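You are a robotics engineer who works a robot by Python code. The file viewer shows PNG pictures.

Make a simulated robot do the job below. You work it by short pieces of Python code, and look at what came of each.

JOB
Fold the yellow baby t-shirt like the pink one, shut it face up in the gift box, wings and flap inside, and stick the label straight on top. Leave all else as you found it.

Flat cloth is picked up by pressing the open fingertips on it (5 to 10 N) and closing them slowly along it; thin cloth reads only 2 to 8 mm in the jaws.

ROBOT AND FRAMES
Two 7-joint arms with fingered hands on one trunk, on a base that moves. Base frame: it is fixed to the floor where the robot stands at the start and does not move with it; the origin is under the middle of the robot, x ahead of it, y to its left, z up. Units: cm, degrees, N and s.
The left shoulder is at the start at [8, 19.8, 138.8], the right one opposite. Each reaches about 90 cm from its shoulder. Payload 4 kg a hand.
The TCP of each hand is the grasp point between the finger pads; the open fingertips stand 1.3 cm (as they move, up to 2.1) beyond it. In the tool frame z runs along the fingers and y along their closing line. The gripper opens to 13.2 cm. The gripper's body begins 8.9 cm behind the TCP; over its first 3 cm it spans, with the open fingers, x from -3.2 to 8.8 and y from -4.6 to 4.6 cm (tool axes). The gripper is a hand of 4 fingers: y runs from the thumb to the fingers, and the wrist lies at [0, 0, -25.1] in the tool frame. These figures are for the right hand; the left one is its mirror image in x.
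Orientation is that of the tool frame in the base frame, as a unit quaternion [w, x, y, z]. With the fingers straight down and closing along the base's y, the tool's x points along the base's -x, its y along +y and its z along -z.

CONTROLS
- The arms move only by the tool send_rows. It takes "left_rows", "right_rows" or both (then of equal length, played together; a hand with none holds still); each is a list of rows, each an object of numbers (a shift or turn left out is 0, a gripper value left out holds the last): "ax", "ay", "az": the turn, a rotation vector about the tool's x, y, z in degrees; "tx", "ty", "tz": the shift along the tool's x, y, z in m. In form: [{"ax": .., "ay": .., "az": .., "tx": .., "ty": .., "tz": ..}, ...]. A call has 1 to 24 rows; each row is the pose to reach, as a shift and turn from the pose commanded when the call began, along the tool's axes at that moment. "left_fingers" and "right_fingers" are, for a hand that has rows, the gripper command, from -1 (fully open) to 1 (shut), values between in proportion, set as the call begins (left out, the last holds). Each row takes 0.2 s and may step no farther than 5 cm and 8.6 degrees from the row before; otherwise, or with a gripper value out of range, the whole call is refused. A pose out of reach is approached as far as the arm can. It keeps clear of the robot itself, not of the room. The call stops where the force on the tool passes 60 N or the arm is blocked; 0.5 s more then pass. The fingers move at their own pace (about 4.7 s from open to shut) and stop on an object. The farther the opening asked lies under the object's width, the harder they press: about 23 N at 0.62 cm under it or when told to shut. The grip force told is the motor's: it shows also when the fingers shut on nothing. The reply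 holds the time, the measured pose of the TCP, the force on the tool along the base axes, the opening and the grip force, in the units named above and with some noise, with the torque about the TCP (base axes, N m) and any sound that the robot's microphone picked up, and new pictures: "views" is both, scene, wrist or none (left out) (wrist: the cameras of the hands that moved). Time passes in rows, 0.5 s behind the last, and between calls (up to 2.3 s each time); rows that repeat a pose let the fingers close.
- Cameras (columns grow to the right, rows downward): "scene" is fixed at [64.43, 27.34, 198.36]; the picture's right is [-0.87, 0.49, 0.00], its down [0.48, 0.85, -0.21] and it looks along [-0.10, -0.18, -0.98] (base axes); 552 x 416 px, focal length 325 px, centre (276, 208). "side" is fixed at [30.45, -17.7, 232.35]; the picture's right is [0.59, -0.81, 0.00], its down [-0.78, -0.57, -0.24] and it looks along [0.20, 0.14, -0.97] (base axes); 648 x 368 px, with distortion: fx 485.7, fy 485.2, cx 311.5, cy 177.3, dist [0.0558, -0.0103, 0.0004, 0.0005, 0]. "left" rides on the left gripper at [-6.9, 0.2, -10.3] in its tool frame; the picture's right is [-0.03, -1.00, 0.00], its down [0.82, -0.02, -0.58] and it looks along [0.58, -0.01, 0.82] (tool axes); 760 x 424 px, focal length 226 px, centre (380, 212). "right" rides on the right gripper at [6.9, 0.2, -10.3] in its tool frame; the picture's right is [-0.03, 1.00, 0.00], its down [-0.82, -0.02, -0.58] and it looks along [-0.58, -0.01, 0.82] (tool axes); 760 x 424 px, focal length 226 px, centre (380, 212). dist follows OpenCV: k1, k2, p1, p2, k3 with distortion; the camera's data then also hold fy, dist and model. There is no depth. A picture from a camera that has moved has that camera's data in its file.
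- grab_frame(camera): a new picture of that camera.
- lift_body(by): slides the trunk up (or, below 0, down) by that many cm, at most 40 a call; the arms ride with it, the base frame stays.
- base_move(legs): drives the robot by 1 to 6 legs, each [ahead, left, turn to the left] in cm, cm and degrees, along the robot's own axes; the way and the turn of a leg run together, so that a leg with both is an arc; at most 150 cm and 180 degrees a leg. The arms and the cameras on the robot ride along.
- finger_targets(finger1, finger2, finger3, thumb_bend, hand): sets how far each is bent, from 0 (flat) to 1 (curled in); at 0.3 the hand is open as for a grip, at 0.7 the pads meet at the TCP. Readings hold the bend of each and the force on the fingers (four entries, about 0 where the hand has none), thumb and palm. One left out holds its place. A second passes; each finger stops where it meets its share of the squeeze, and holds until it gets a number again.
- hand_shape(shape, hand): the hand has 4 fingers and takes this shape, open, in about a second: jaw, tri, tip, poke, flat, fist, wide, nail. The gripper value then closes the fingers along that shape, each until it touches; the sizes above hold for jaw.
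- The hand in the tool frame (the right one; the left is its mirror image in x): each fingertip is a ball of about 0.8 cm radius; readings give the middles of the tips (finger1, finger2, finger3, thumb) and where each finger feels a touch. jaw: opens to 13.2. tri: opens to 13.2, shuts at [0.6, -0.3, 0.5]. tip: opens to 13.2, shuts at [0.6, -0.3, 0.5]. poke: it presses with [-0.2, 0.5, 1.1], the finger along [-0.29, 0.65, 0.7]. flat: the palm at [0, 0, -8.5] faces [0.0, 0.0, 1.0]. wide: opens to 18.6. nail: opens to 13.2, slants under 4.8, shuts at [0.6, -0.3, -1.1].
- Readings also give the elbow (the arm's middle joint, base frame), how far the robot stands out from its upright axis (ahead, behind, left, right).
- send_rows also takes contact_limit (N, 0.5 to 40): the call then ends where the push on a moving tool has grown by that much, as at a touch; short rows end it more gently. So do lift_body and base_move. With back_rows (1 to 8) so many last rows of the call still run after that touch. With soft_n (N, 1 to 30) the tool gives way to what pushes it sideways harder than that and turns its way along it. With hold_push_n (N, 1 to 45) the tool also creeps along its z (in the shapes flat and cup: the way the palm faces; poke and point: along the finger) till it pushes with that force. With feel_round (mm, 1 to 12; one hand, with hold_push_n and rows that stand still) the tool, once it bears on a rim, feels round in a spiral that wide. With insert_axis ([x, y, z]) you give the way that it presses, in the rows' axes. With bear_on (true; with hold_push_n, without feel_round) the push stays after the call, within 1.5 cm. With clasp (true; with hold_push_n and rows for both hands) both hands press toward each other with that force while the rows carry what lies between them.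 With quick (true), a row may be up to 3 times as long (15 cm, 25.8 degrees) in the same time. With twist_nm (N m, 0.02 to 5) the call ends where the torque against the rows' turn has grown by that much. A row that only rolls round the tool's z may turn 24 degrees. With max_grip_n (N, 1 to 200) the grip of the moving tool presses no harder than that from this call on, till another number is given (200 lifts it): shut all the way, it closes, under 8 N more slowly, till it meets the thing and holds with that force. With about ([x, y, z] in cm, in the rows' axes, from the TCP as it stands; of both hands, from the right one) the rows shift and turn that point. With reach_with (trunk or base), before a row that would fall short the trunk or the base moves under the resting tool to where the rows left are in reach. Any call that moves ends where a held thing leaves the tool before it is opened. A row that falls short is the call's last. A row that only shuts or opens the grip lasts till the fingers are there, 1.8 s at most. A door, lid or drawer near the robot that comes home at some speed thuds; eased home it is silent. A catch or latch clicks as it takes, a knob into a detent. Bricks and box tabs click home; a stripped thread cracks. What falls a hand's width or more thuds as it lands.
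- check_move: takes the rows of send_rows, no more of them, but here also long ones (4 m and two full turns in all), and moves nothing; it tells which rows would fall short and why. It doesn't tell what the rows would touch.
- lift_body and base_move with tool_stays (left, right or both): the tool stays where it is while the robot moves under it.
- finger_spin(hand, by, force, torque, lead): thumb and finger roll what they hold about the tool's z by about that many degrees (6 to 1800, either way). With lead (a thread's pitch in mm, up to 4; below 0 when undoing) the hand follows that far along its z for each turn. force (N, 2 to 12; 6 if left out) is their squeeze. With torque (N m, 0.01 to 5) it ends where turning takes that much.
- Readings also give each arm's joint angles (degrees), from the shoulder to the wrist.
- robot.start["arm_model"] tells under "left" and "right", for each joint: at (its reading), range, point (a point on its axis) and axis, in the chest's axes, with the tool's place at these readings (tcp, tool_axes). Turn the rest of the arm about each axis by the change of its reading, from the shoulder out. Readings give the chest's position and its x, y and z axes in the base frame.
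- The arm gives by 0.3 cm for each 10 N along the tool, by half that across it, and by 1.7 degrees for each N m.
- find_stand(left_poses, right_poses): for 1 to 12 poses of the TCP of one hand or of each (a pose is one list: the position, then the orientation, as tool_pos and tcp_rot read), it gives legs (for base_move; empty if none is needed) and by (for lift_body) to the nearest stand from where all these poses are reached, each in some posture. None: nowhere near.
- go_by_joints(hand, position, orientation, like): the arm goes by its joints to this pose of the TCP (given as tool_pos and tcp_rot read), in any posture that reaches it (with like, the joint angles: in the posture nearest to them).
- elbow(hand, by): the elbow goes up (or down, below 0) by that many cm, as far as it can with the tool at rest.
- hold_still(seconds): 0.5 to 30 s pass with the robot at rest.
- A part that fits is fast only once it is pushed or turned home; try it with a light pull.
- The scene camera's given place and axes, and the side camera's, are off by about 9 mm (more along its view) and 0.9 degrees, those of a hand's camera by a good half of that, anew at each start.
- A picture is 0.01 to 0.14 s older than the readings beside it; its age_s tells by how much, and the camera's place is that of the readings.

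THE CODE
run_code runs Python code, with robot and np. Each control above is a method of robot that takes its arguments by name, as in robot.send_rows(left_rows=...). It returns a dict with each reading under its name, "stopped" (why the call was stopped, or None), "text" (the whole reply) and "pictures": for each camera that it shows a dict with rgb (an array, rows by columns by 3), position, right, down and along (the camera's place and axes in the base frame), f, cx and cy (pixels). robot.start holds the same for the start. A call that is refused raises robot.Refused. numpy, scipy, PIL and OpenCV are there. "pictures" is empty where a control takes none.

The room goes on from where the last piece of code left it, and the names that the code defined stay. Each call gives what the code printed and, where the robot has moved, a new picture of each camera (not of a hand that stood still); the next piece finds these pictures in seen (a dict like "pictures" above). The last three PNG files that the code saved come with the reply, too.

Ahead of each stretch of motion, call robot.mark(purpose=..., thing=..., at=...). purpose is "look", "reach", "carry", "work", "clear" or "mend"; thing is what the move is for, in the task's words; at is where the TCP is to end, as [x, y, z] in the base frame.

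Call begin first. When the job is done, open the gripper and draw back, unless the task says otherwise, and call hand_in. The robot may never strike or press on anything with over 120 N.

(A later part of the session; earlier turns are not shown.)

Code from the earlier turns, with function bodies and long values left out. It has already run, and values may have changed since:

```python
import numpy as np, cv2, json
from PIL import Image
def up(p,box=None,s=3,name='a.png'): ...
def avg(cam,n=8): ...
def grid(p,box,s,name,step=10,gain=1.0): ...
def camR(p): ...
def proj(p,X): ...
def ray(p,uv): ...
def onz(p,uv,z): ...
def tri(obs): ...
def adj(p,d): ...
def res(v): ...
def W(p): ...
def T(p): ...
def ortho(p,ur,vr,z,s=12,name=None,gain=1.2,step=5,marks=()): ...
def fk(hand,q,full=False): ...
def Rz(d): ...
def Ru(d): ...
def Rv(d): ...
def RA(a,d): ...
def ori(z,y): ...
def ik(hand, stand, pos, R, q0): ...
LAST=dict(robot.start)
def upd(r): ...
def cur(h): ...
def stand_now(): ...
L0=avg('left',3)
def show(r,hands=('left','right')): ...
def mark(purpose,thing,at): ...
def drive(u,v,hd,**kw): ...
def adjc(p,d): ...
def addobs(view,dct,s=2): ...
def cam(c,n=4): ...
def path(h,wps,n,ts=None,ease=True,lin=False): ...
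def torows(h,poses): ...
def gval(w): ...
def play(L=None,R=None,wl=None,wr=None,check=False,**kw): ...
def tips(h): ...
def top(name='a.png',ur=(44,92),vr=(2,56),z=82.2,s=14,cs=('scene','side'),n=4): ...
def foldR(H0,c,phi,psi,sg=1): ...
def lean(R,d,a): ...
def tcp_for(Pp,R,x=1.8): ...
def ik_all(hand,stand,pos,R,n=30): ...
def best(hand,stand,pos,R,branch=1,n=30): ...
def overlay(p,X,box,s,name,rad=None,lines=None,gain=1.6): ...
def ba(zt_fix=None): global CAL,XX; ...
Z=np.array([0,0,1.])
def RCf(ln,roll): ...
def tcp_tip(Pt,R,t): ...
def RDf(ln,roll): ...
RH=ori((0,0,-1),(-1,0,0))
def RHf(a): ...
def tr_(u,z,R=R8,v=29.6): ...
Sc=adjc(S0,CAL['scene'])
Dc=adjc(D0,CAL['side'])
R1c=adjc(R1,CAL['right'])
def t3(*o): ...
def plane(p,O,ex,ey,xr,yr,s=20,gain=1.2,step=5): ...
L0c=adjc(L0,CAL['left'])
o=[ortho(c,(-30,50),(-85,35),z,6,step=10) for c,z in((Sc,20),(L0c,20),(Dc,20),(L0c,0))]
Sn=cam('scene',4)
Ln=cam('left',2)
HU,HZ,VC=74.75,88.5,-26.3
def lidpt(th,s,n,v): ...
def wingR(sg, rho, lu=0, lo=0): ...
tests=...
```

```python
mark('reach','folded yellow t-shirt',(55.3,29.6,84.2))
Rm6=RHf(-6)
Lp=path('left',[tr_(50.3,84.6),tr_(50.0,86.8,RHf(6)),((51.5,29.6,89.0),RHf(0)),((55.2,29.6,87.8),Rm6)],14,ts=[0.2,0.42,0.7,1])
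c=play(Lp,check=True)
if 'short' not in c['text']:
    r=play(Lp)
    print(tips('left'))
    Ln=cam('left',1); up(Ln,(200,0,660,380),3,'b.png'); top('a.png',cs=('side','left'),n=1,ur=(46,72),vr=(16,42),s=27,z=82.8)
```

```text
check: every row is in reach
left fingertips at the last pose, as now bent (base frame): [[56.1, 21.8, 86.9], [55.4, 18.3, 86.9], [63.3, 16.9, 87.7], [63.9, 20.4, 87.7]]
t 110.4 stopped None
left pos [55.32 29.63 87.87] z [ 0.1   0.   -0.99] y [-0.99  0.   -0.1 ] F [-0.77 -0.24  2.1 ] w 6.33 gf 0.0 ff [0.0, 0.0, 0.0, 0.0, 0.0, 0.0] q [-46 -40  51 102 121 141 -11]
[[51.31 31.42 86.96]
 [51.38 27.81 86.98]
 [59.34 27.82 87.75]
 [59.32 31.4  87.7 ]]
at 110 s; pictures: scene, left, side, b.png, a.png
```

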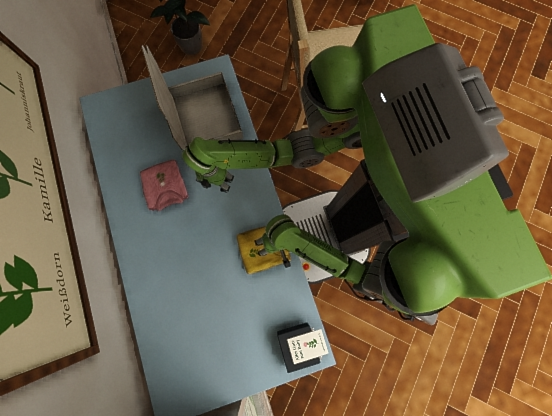

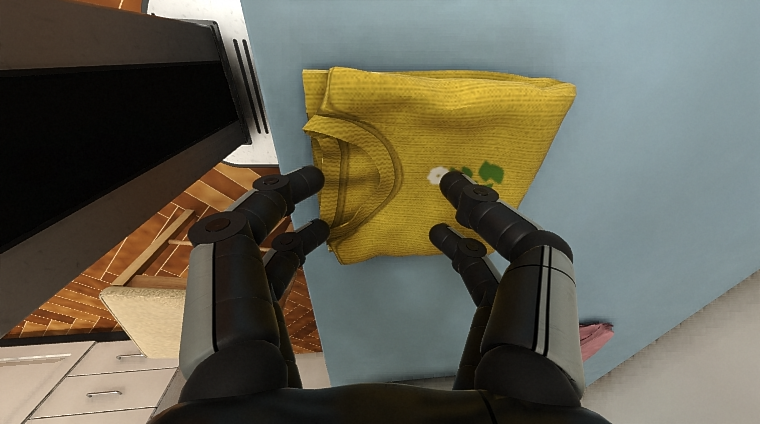

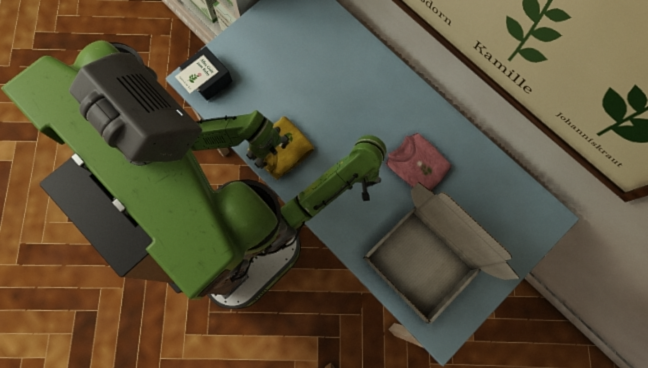

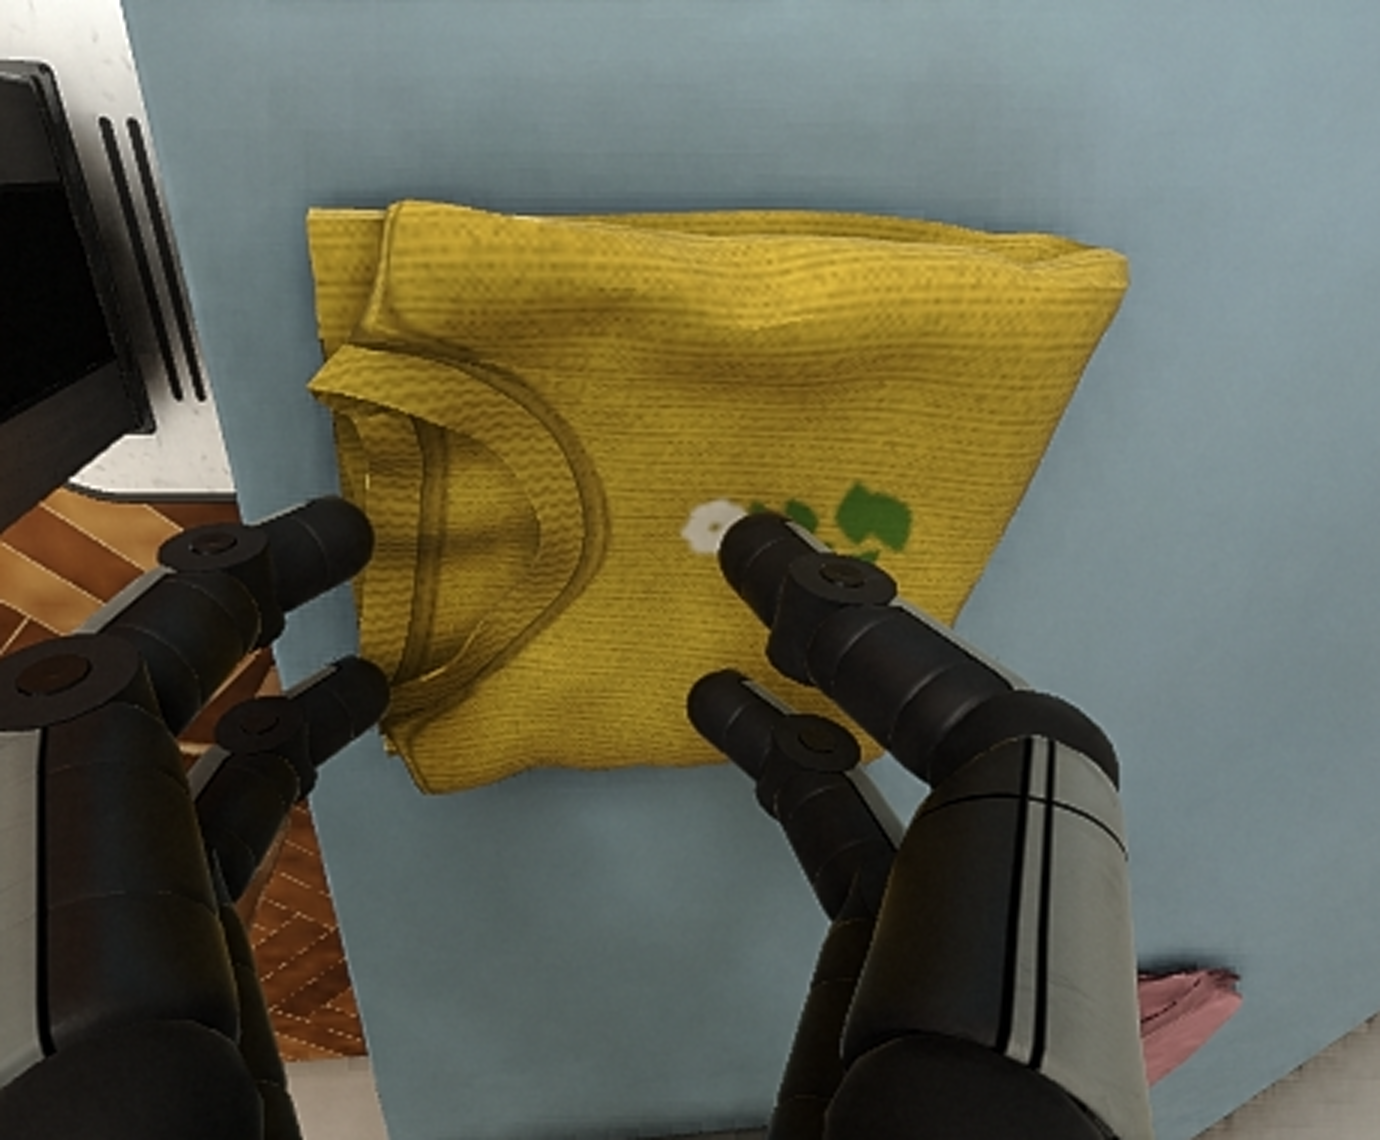

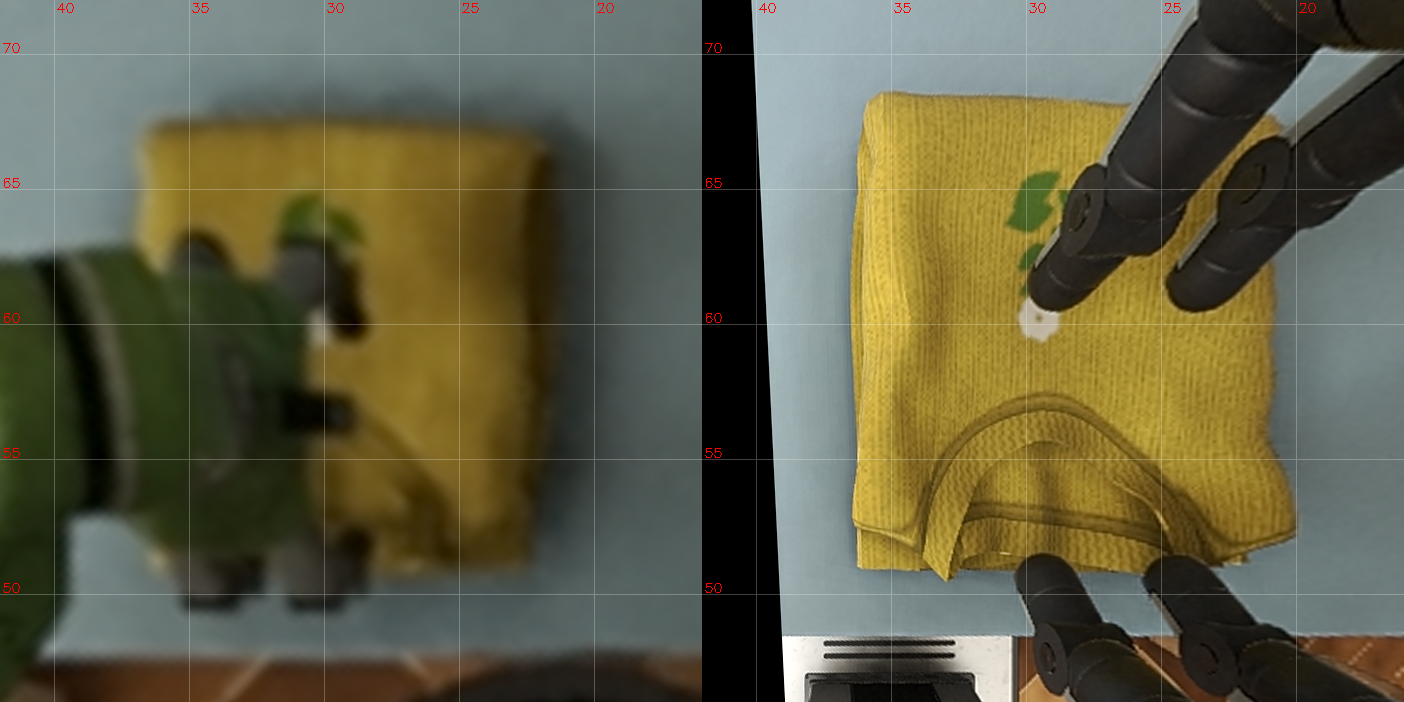

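```python
Rm=RHf(-4.5); tO=(0,3.97,0.48)
pk=tcp_tip((50.85,29.4,83.1),Rm,tO); print(pk)
Lp=path('left',[(pk+0.9*Z,Rm)],6)+[(pk+dz*Z,Rm) for dz in (0.6,0.35,0.15,0,-0.15,-0.3,-0.45)]
c=play(Lp,check=True)
if 'short' not in c['text']:
    r=play(Lp,contact_limit=6)
    print(tips('left'),T(LAST['left_wrist_torque']))
    up(cam('left',1),(180,0,660,350),3,'b.png')
```

```text
[54.77 29.4  83.89]
check: every row is in reach
left fingertips at the last pose, as now bent (base frame): [[55.5, 21.7, 82.6], [54.8, 18.1, 82.6], [62.7, 16.7, 83.2], [63.3, 20.3, 83.1]]
t 113.6 stopped stopped in row 13 (left hand): the force on the tool changed by as much as was asked; the commanded pose now lies on the row's line, as far along as the tool got
left pos [54.67 29.37 83.98] z [ 0.08  0.   -1.  ] y [-1.   -0.01 -0.08] F [-0.21  0.06  4.1 ] w 6.42 gf 0.0 ff [0.0, 0.1, 0.0, 0.0, 0.1, 0.0] q [-46 -36  42 102 128 133  -4]
[[50.63 31.1  83.15]
 [50.74 27.49 83.19]
 [58.71 27.59 83.78]
 [58.65 31.24 83.7 ]] [0.38 0.05 0.01]
at 114 s; pictures: scene, left, side, b.png
```

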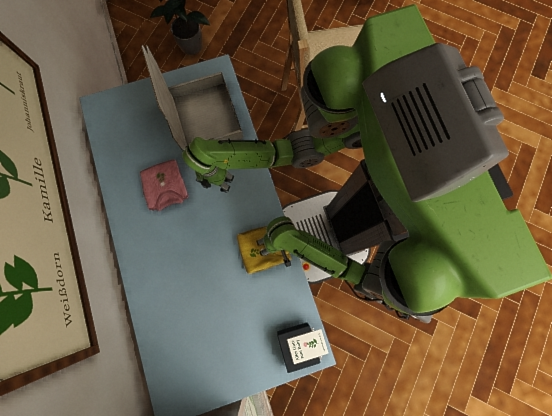

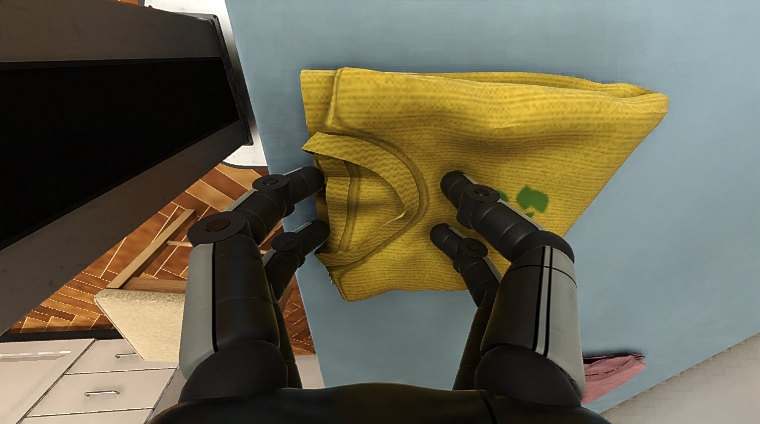

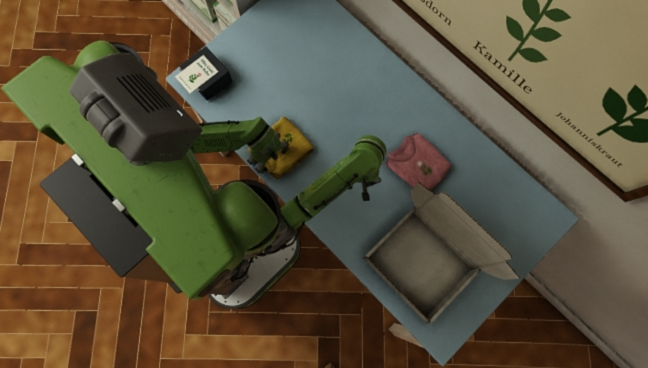

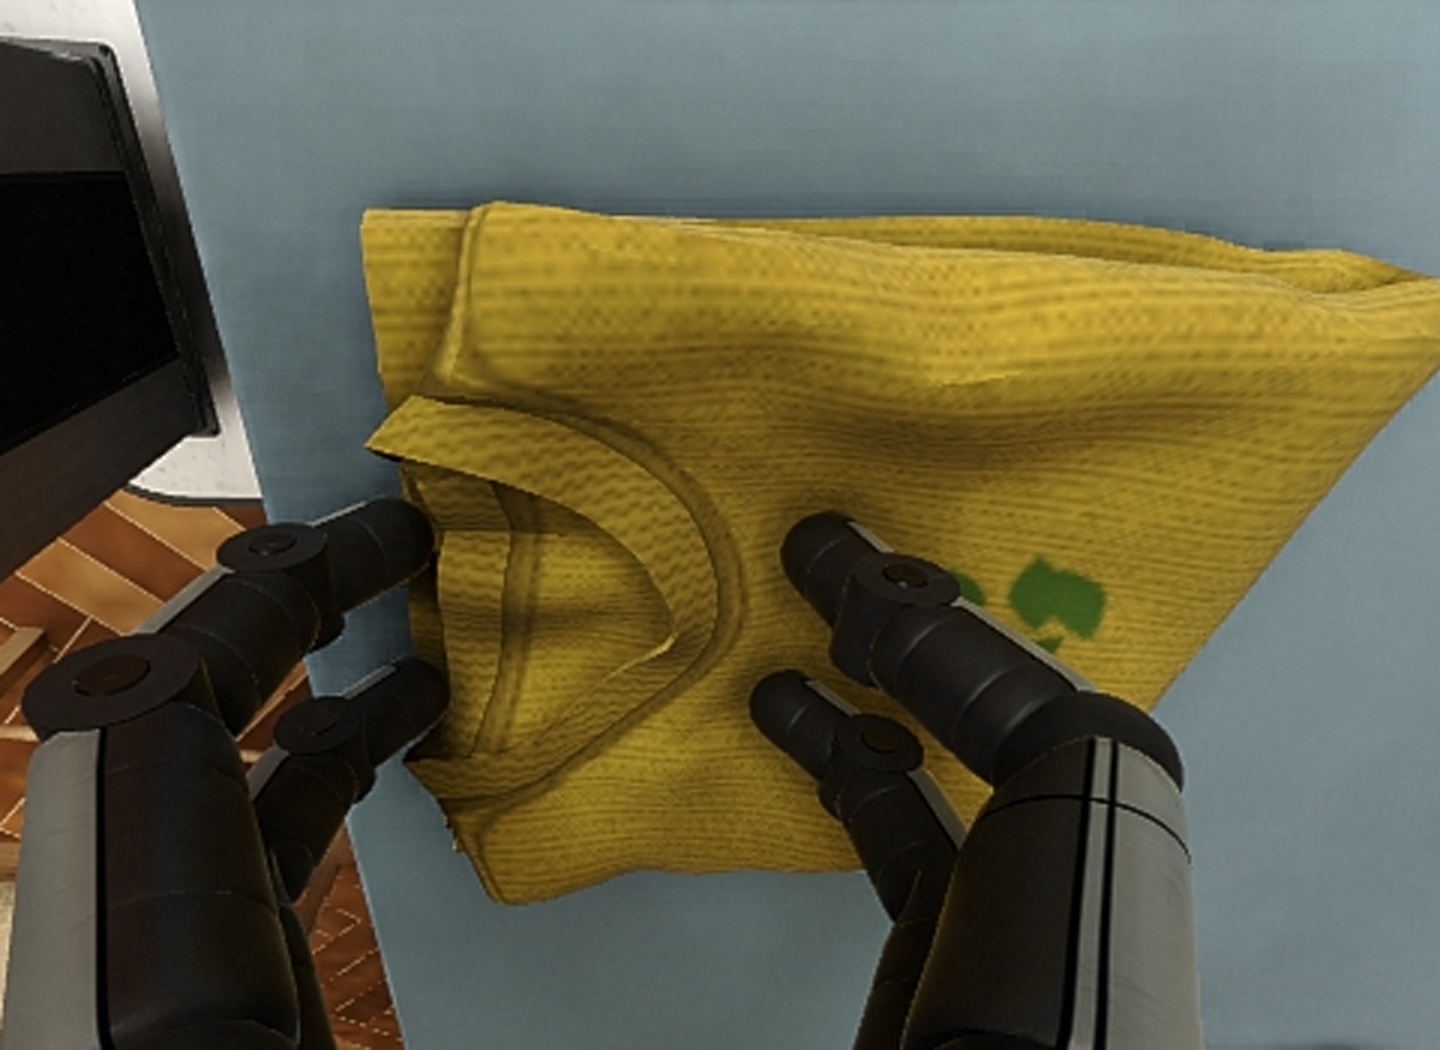

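```python
mark('work','folded yellow t-shirt',(57.4,29.4,84.0))
p,R=cur('left')
r=play([(p-0.08*Z,R)]*4,hold_push_n=10)
print(tips('left'),T(LAST['left_wrist_torque']))
p,R=cur('left'); pi_=p+R@np.array([0,-3.99,0.48])
Lp=[]
for f in [0.18,0.29,0.4,0.51,0.62,0.73,0.84,0.94,1,1,1,1,1,1]:
    R_=RHf(-4.5-8*f*f); Lp.append((tcp_tip(pi_,R_,(0,-3.99+2.8*f,0.48)),R_))
r=play(Lp,wl=0,hold_push_n=10)
print(tips('left'))
up(cam('left',1),(180,0,660,380),3,'b.png'); top('a.png',cs=('side','scene'),n=1,ur=(46,72),vr=(16,42),s=27,z=82.8); up(cam('right',1),(430,130,680,330),5,'c.png')
```

```text
t 114.5 stopped None
left pos [54.72 29.33 83.9 ] z [ 0.08 -0.   -1.  ] y [-1.   -0.01 -0.08] F [-0.25  1.38 10.  ] w 6.4 gf 0.1 ff [0.1, 0.1, 0.0, 0.0, 0.0, 0.1] q [-46 -36  42 102 128 132  -4]
[[50.68 31.07 83.06]
 [50.79 27.46 83.1 ]
 [58.75 27.56 83.71]
 [58.75 31.16 83.69]] [ 0.08  0.24 -0.06]
t 118.0 stopped None
left pos [57.53 29.35 83.91] z [ 0.22 -0.   -0.98] y [-0.98  0.   -0.22] F [ 0.61  0.01 10.2 ] w 0.85 gf 22.7 ff [0.1, 0.0, 0.0, 0.1, 0.0, 0.0] q [-47 -35  38 105 128 123   2]
[[56.42 31.25 83.12]
 [56.53 27.52 83.2 ]
 [58.78 27.58 83.7 ]
 [58.74 31.12 83.75]]
at 118 s; pictures: scene, left, side, b.png, a.png, c.png
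```

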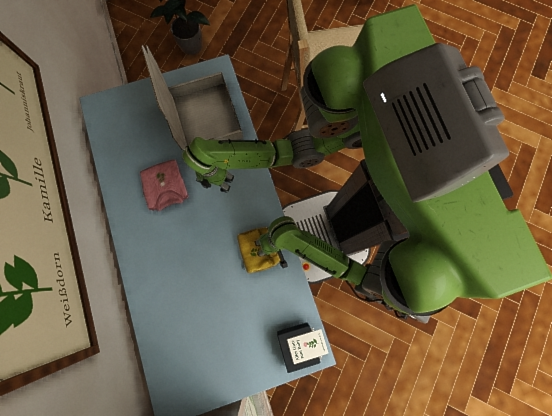

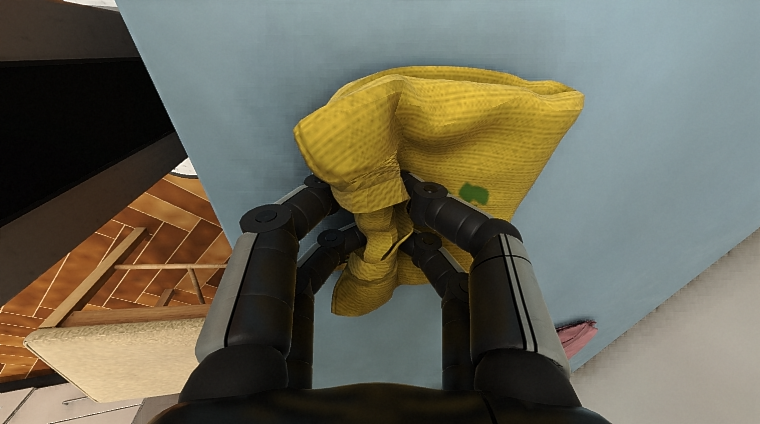

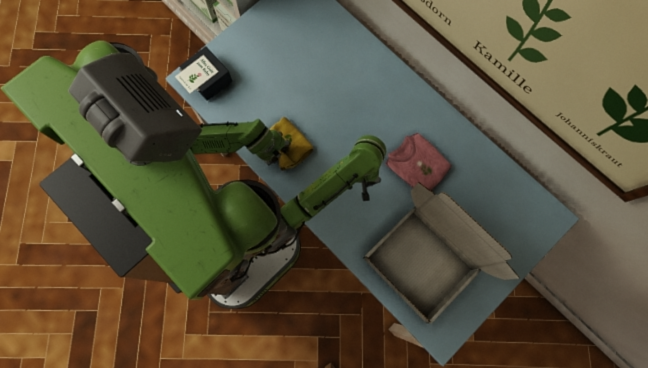

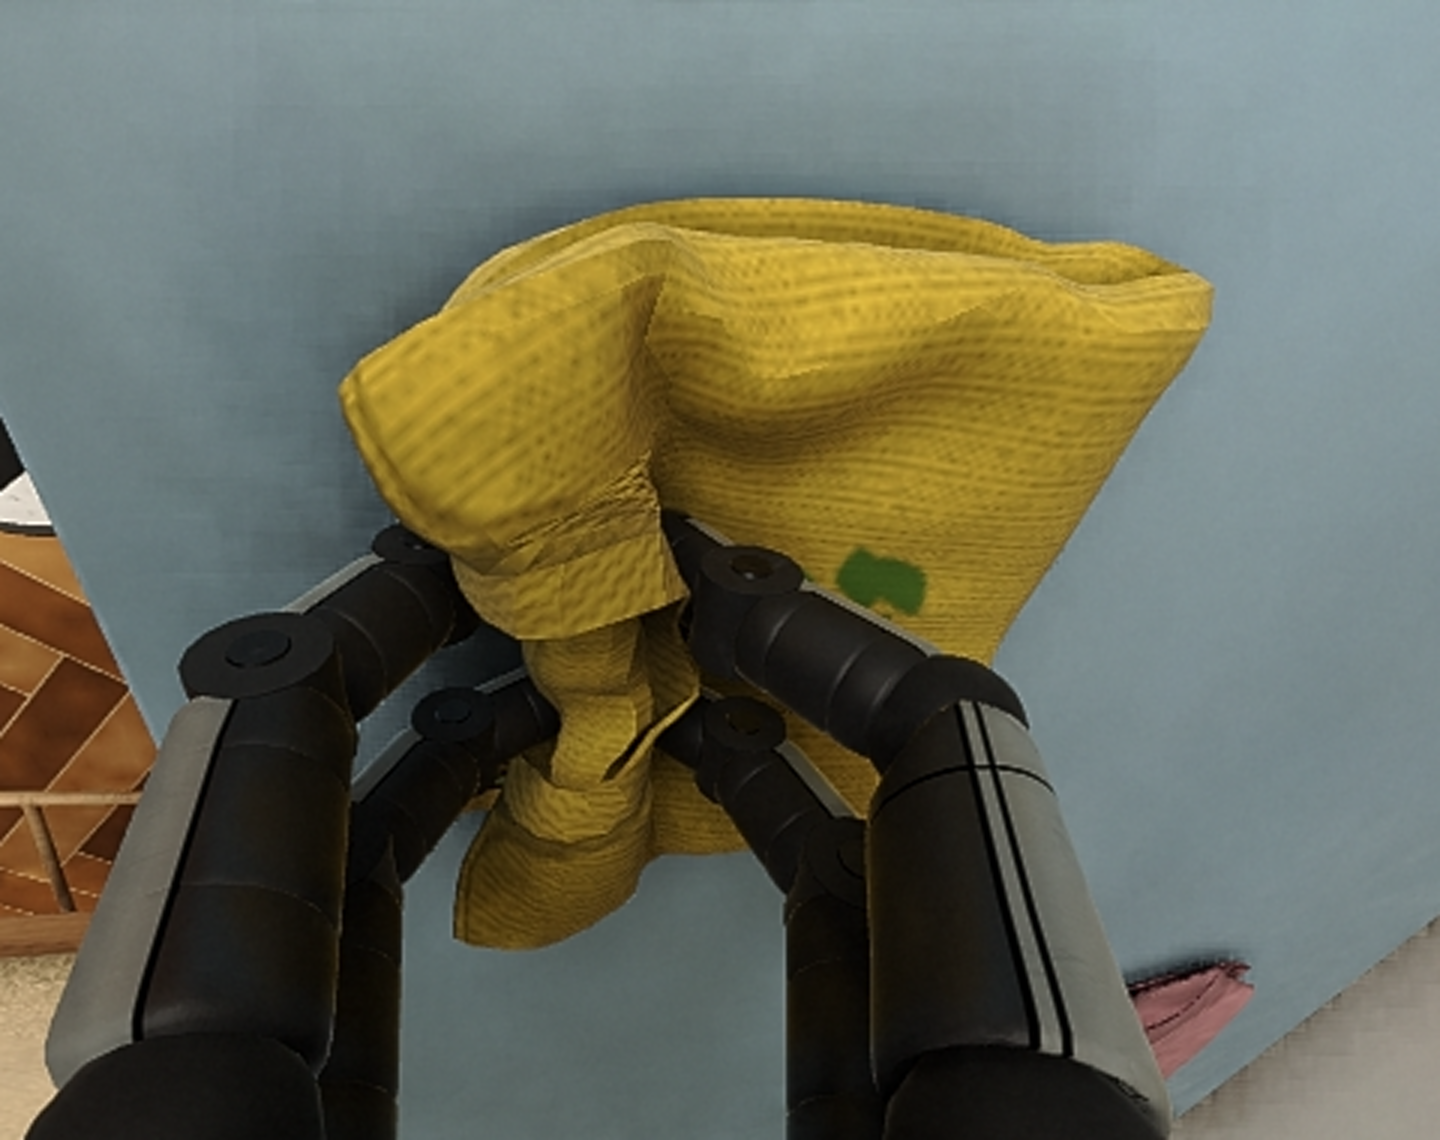

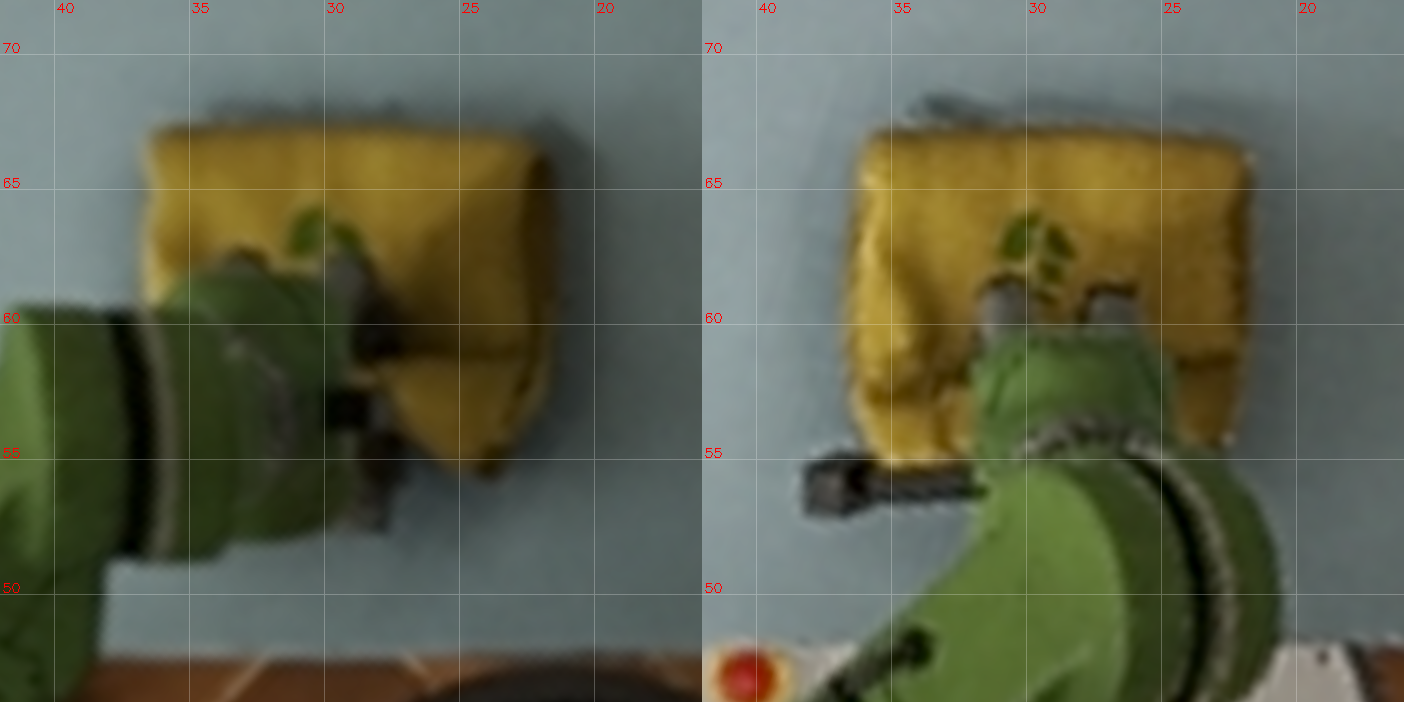

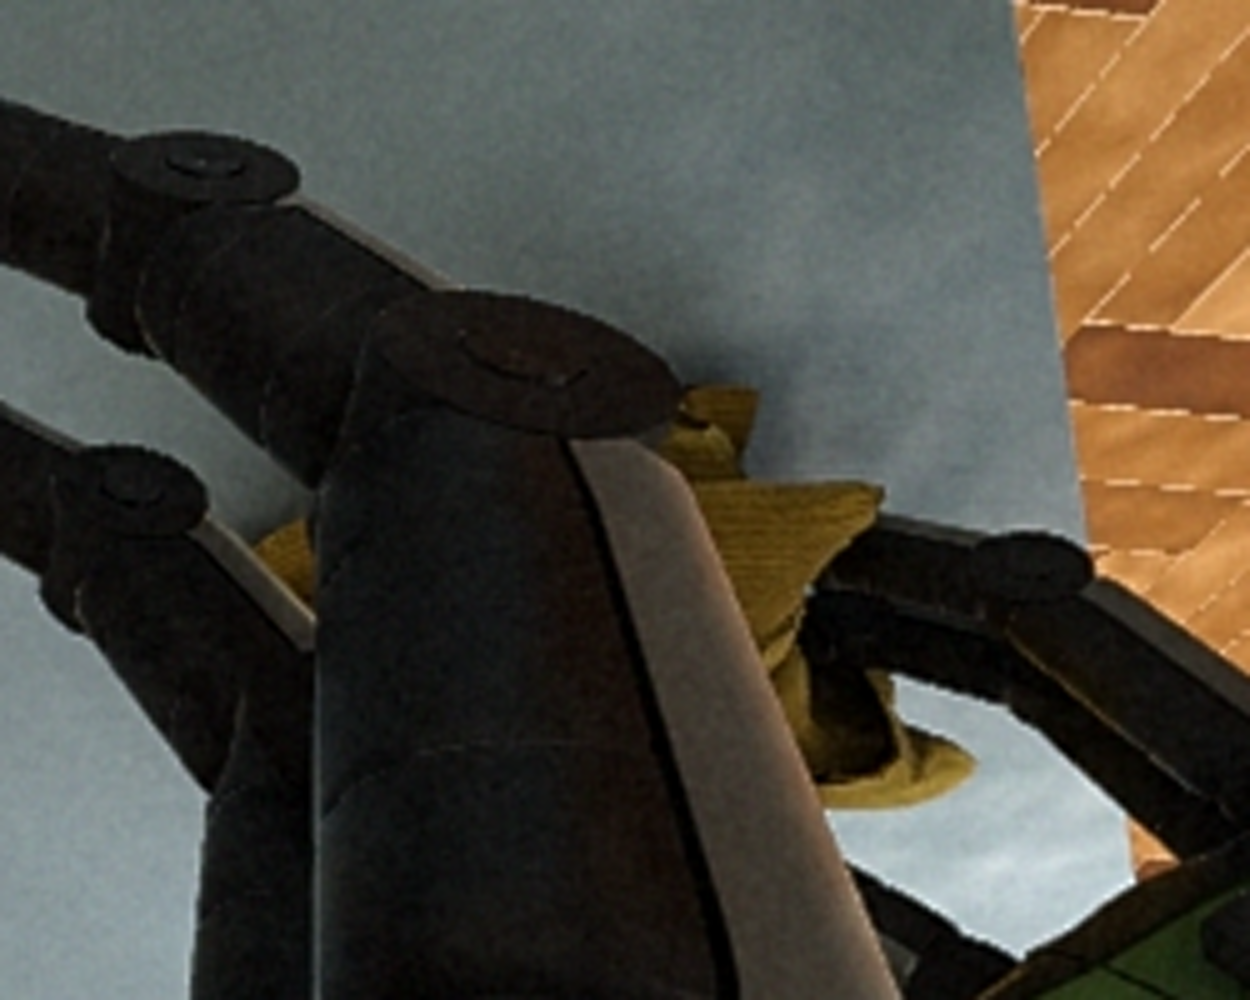

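```python
mark('carry','folded yellow t-shirt',(64,-25,84.3))
Lp=path('left',[((58.0,29.4,86.5),RHf(-14)),((59.5,29.0,91.5),RHf(-15))],10)
c=play(Lp,check=True)
if 'short' not in c['text']:
    r=play(Lp)
    up(cam('left',1),(180,0,660,380),3,'b.png'); top('a.png',cs=('side','scene'),n=1,ur=(46,72),vr=(16,42),s=27,z=86); up(cam('right',1),(400,130,700,400),4,'c.png')
```

```text
check: every row is in reach
left fingertips at the last pose, as now bent (base frame): [[62.9, 20.0, 90.4], [62.4, 16.4, 90.5], [64.5, 16.1, 91.1], [65.1, 19.6, 91.1]]
t 120.9 stopped None
left pos [59.45 29.02 91.21] z [ 0.26  0.   -0.97] y [-0.97  0.   -0.26] F [ 0.96 -1.96  2.8 ] w 0.85 gf 23.1 ff [0.0, 0.0, 0.0, 0.1, 0.1, 0.0] q [-46 -37  52 104 117 138 -11]
at 122 s; pictures: scene, left, side, b.png, a.png, c.png
```

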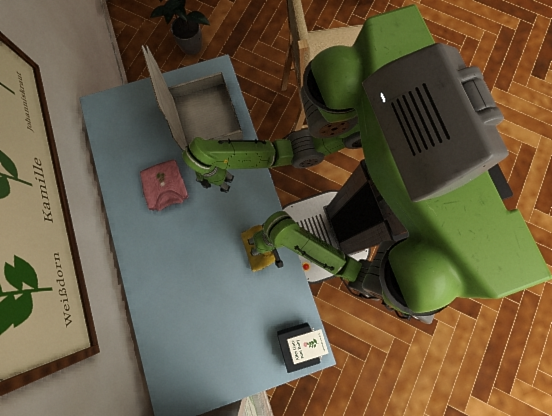

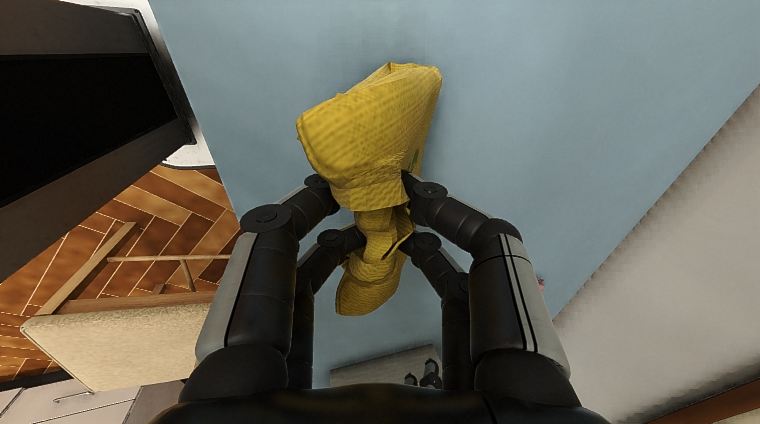

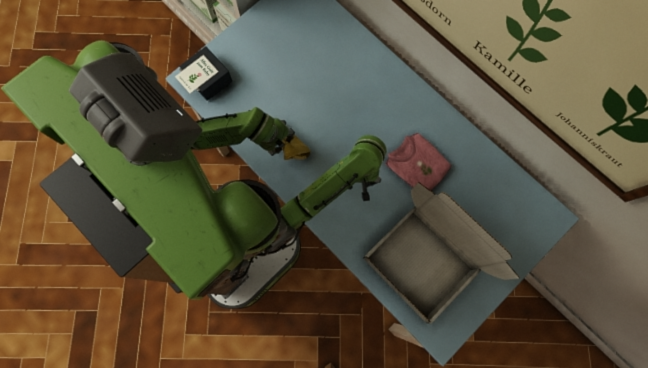

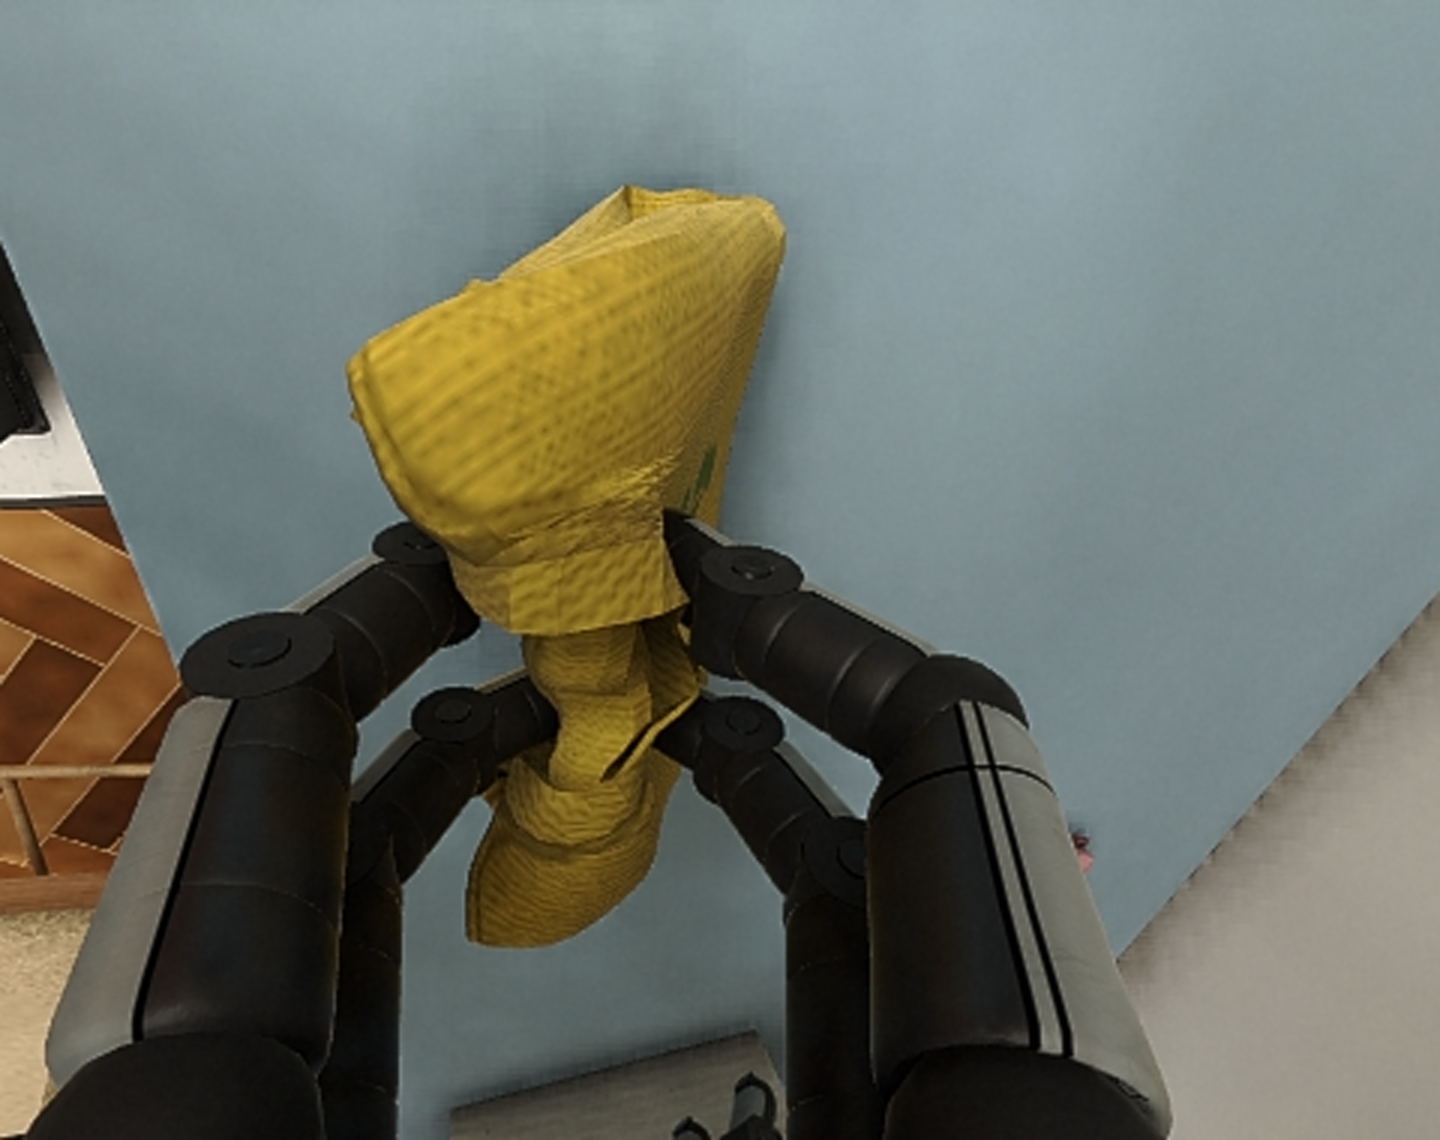

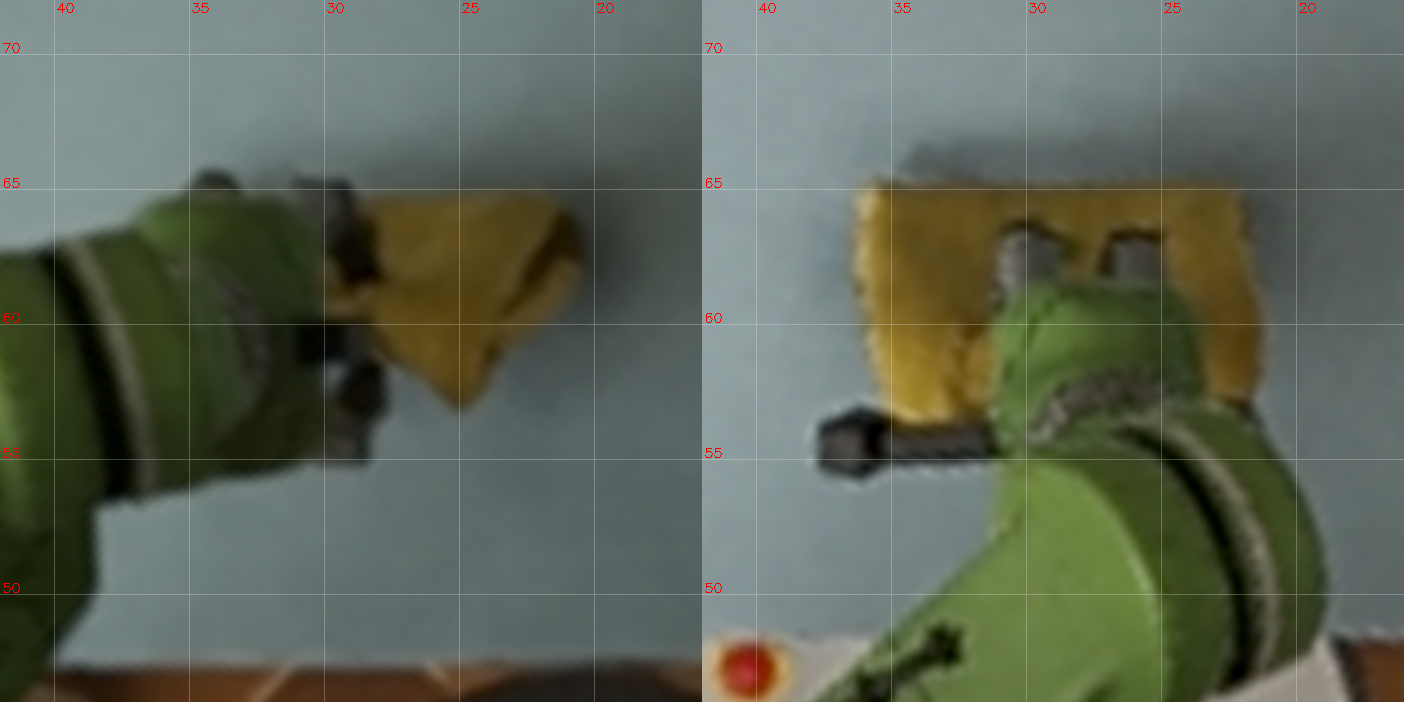

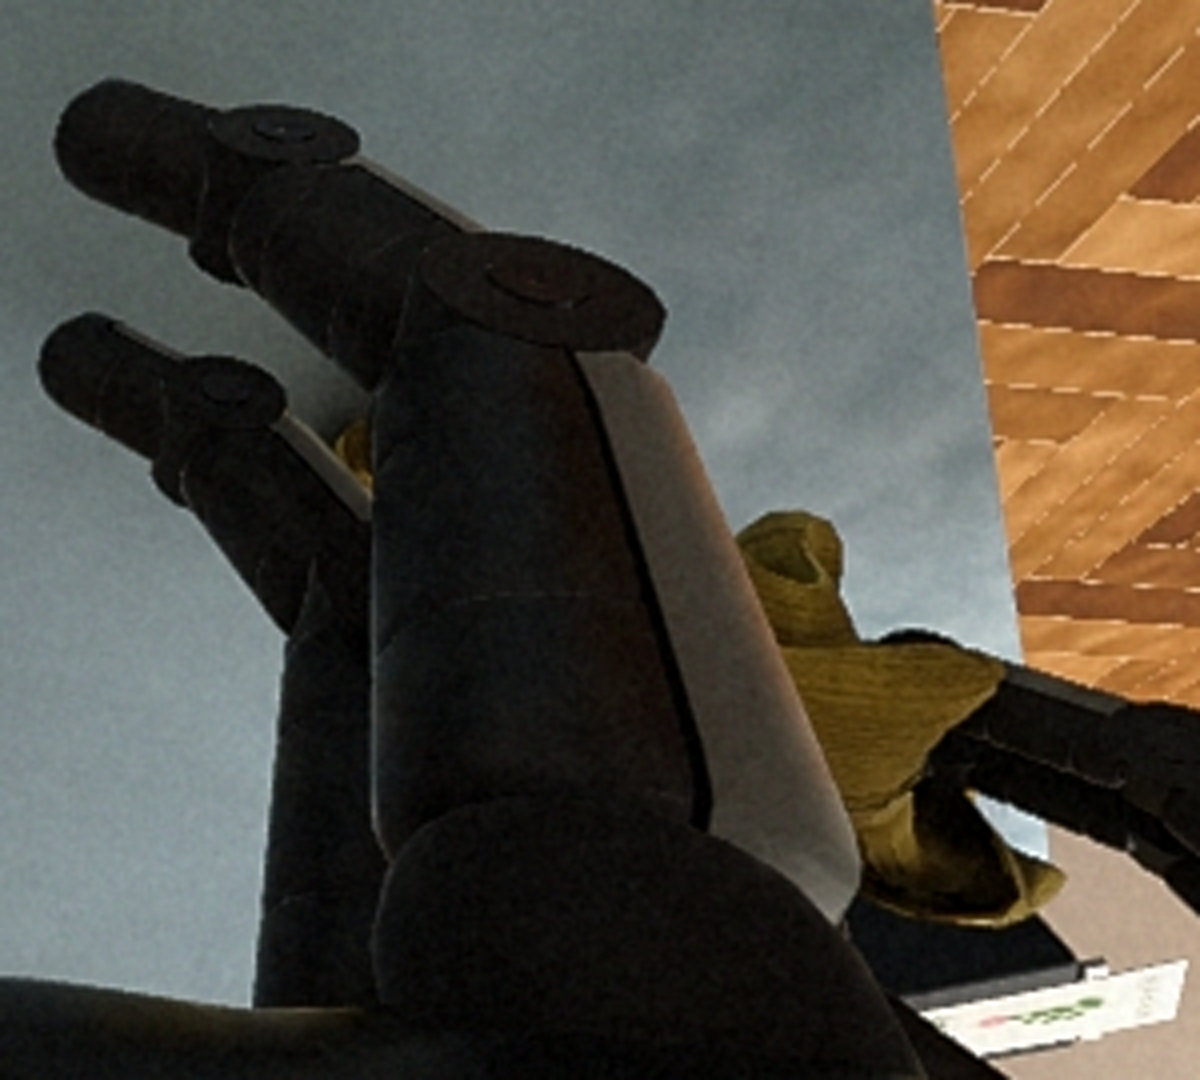

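```python
r=upd(robot.lift_body(by=10)); show(r); print(stand_now())
r=drive(23.5,-5.5,-10); show(r); print(r['stands out'])
```

```text
t 124.0 stopped None
left pos [ 59.45  29.03 101.22] z [ 0.26  0.   -0.97] y [-0.97  0.   -0.26] F [-0.38 -1.29  0.  ] w 0.82 gf 23.1 ff [0.0, 0.1, 0.0, 0.1, 0.0, 0.1] q [-46 -38  53 103 117 138 -11]
right pos [ 67.11   3.92 102.92] z [-0.    0.01 -1.  ] y [-0.8   0.6   0.01] F [ 1.73  0.01 -0.3 ] w 3.17 gf 0.1 ff [0.0, 0.0, 0.0, 0.0, 0.1, 0.1] q [  8 -39  79  74 117 152 -34]
(np.float64(26.927611132444298), np.float64(27.828278040508756), np.float64(0.2846184188671055), np.float64(142.58))
[ 23.4  -5.8 -10.3 142.5]
t 127.8 stopped None
left pos [ 55.63 -10.53 101.26] z [ 0.25 -0.05 -0.97] y [-0.95  0.18 -0.25] F [-1.27 -2.56  1.8 ] w 0.82 gf 23.1 ff [0.0, 0.0, 0.0, 0.1, 0.0, 0.0] q [-46 -39  55 103 117 138 -11]
right pos [ 58.53 -36.67 102.94] z [-0.    0.01 -1.  ] y [-0.68  0.74  0.01] F [ 1.4  -0.46  1.9 ] w 3.17 gf 0.0 ff [0.0, 0.0, 0.0, 0.0, 0.1, 0.0] q [  8 -38  78  75 115 154 -36]
[47.0, 28.0, 36.0, 32.0]
at 128 s; pictures: scene, right, left, side
```

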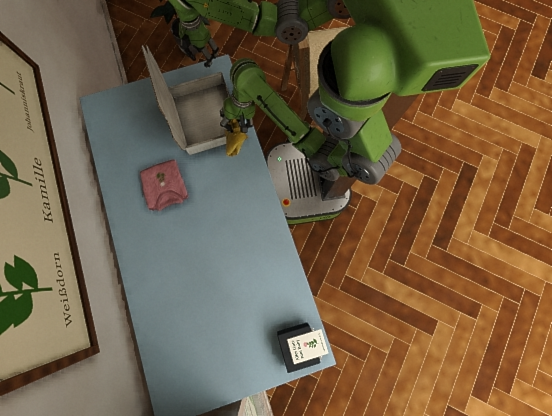

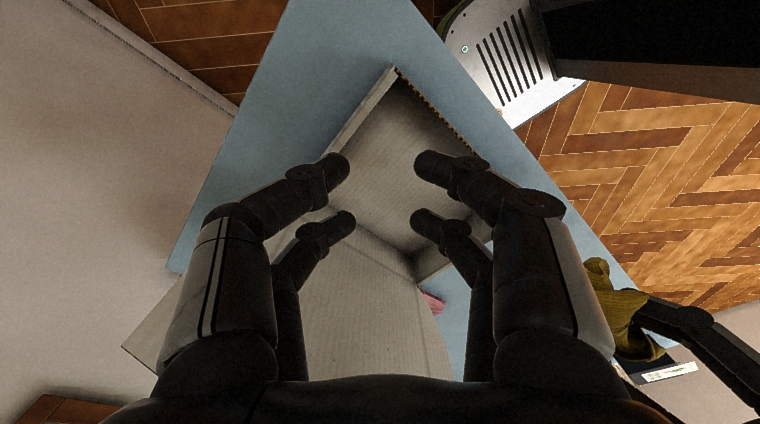

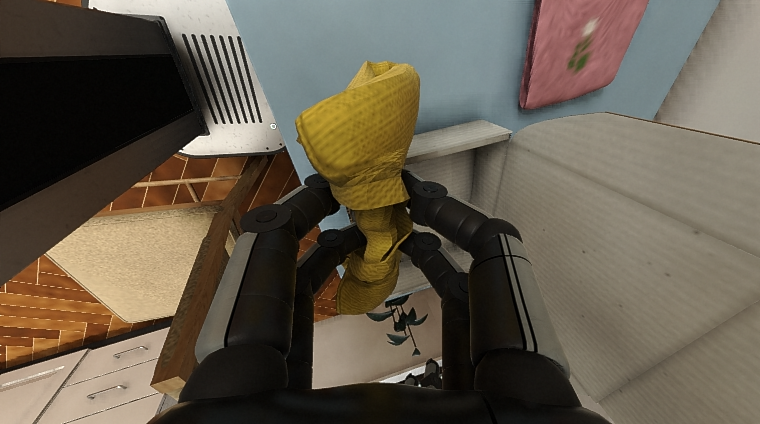

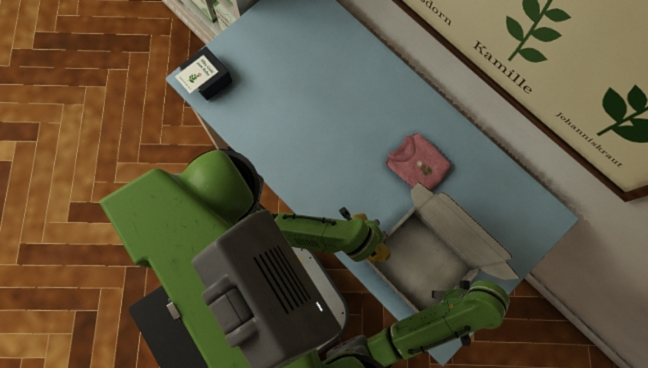

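```python
def RB(a): return Rz(-90)@RHf(-a)
mark('carry','folded yellow t-shirt',(63.8,-25.6,84.3))
Lp=path('left',[((60.5,-20,101.5),Rz(-55)@RHf(-17)),((63.8,-27.5,99.5),RB(19)),((63.8,-28.4,93.5),RB(19))],22,ts=[0.42,0.76,1])
Rp=path('right',[((61,-54,103),ori((0,0,-1),(-0.95,0.3,0)))],12)
c=play(Lp,Rp,check=True)
if 'short' not in c['text']:
    r=play(Lp,Rp)
    up(cam('left',1),None,2,'b.png'); up(cam('right',1),None,2,'c.png'); top('a.png',cs=('side','scene'),n=1,ur=(48,78),vr=(-42,-10),s=22,z=83)
```

```text
check: every row is in reach
left fingertips at the last pose, as now bent (base frame): [[59.7, -38.4, 92.6], [56.2, -38.0, 92.7], [55.8, -39.9, 93.4], [59.4, -40.7, 93.5]]
right fingertips at the last pose, as now bent (base frame): [[47.5, -64.3, 102.5], [49.2, -61.1, 102.5], [53.5, -63.4, 102.5], [51.8, -66.6, 102.6]]
t 133.5 stopped None
left pos [ 63.85 -28.38  93.5 ] z [-0.   -0.32 -0.95] y [ 0.    0.95 -0.32] F [-0.06 -1.94  2.9 ] w 0.82 gf 23.6 ff [0.0, 0.0, 0.1, 0.0, 0.0, 0.0] q [-38   0  38  64 159 106 -74]
right pos [ 61.01 -53.86 103.07] z [-0.  0. -1.] y [-0.95  0.3   0.  ] F [ 1.64 -0.62  0.8 ] w 3.17 gf 0.1 ff [0.1, 0.1, 0.1, 0.0, 0.0, 0.0] q [ 29 -13  76  45 126 140 -76]
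at 134 s; pictures: scene, right, left, side, b.png, c.png, a.png
```

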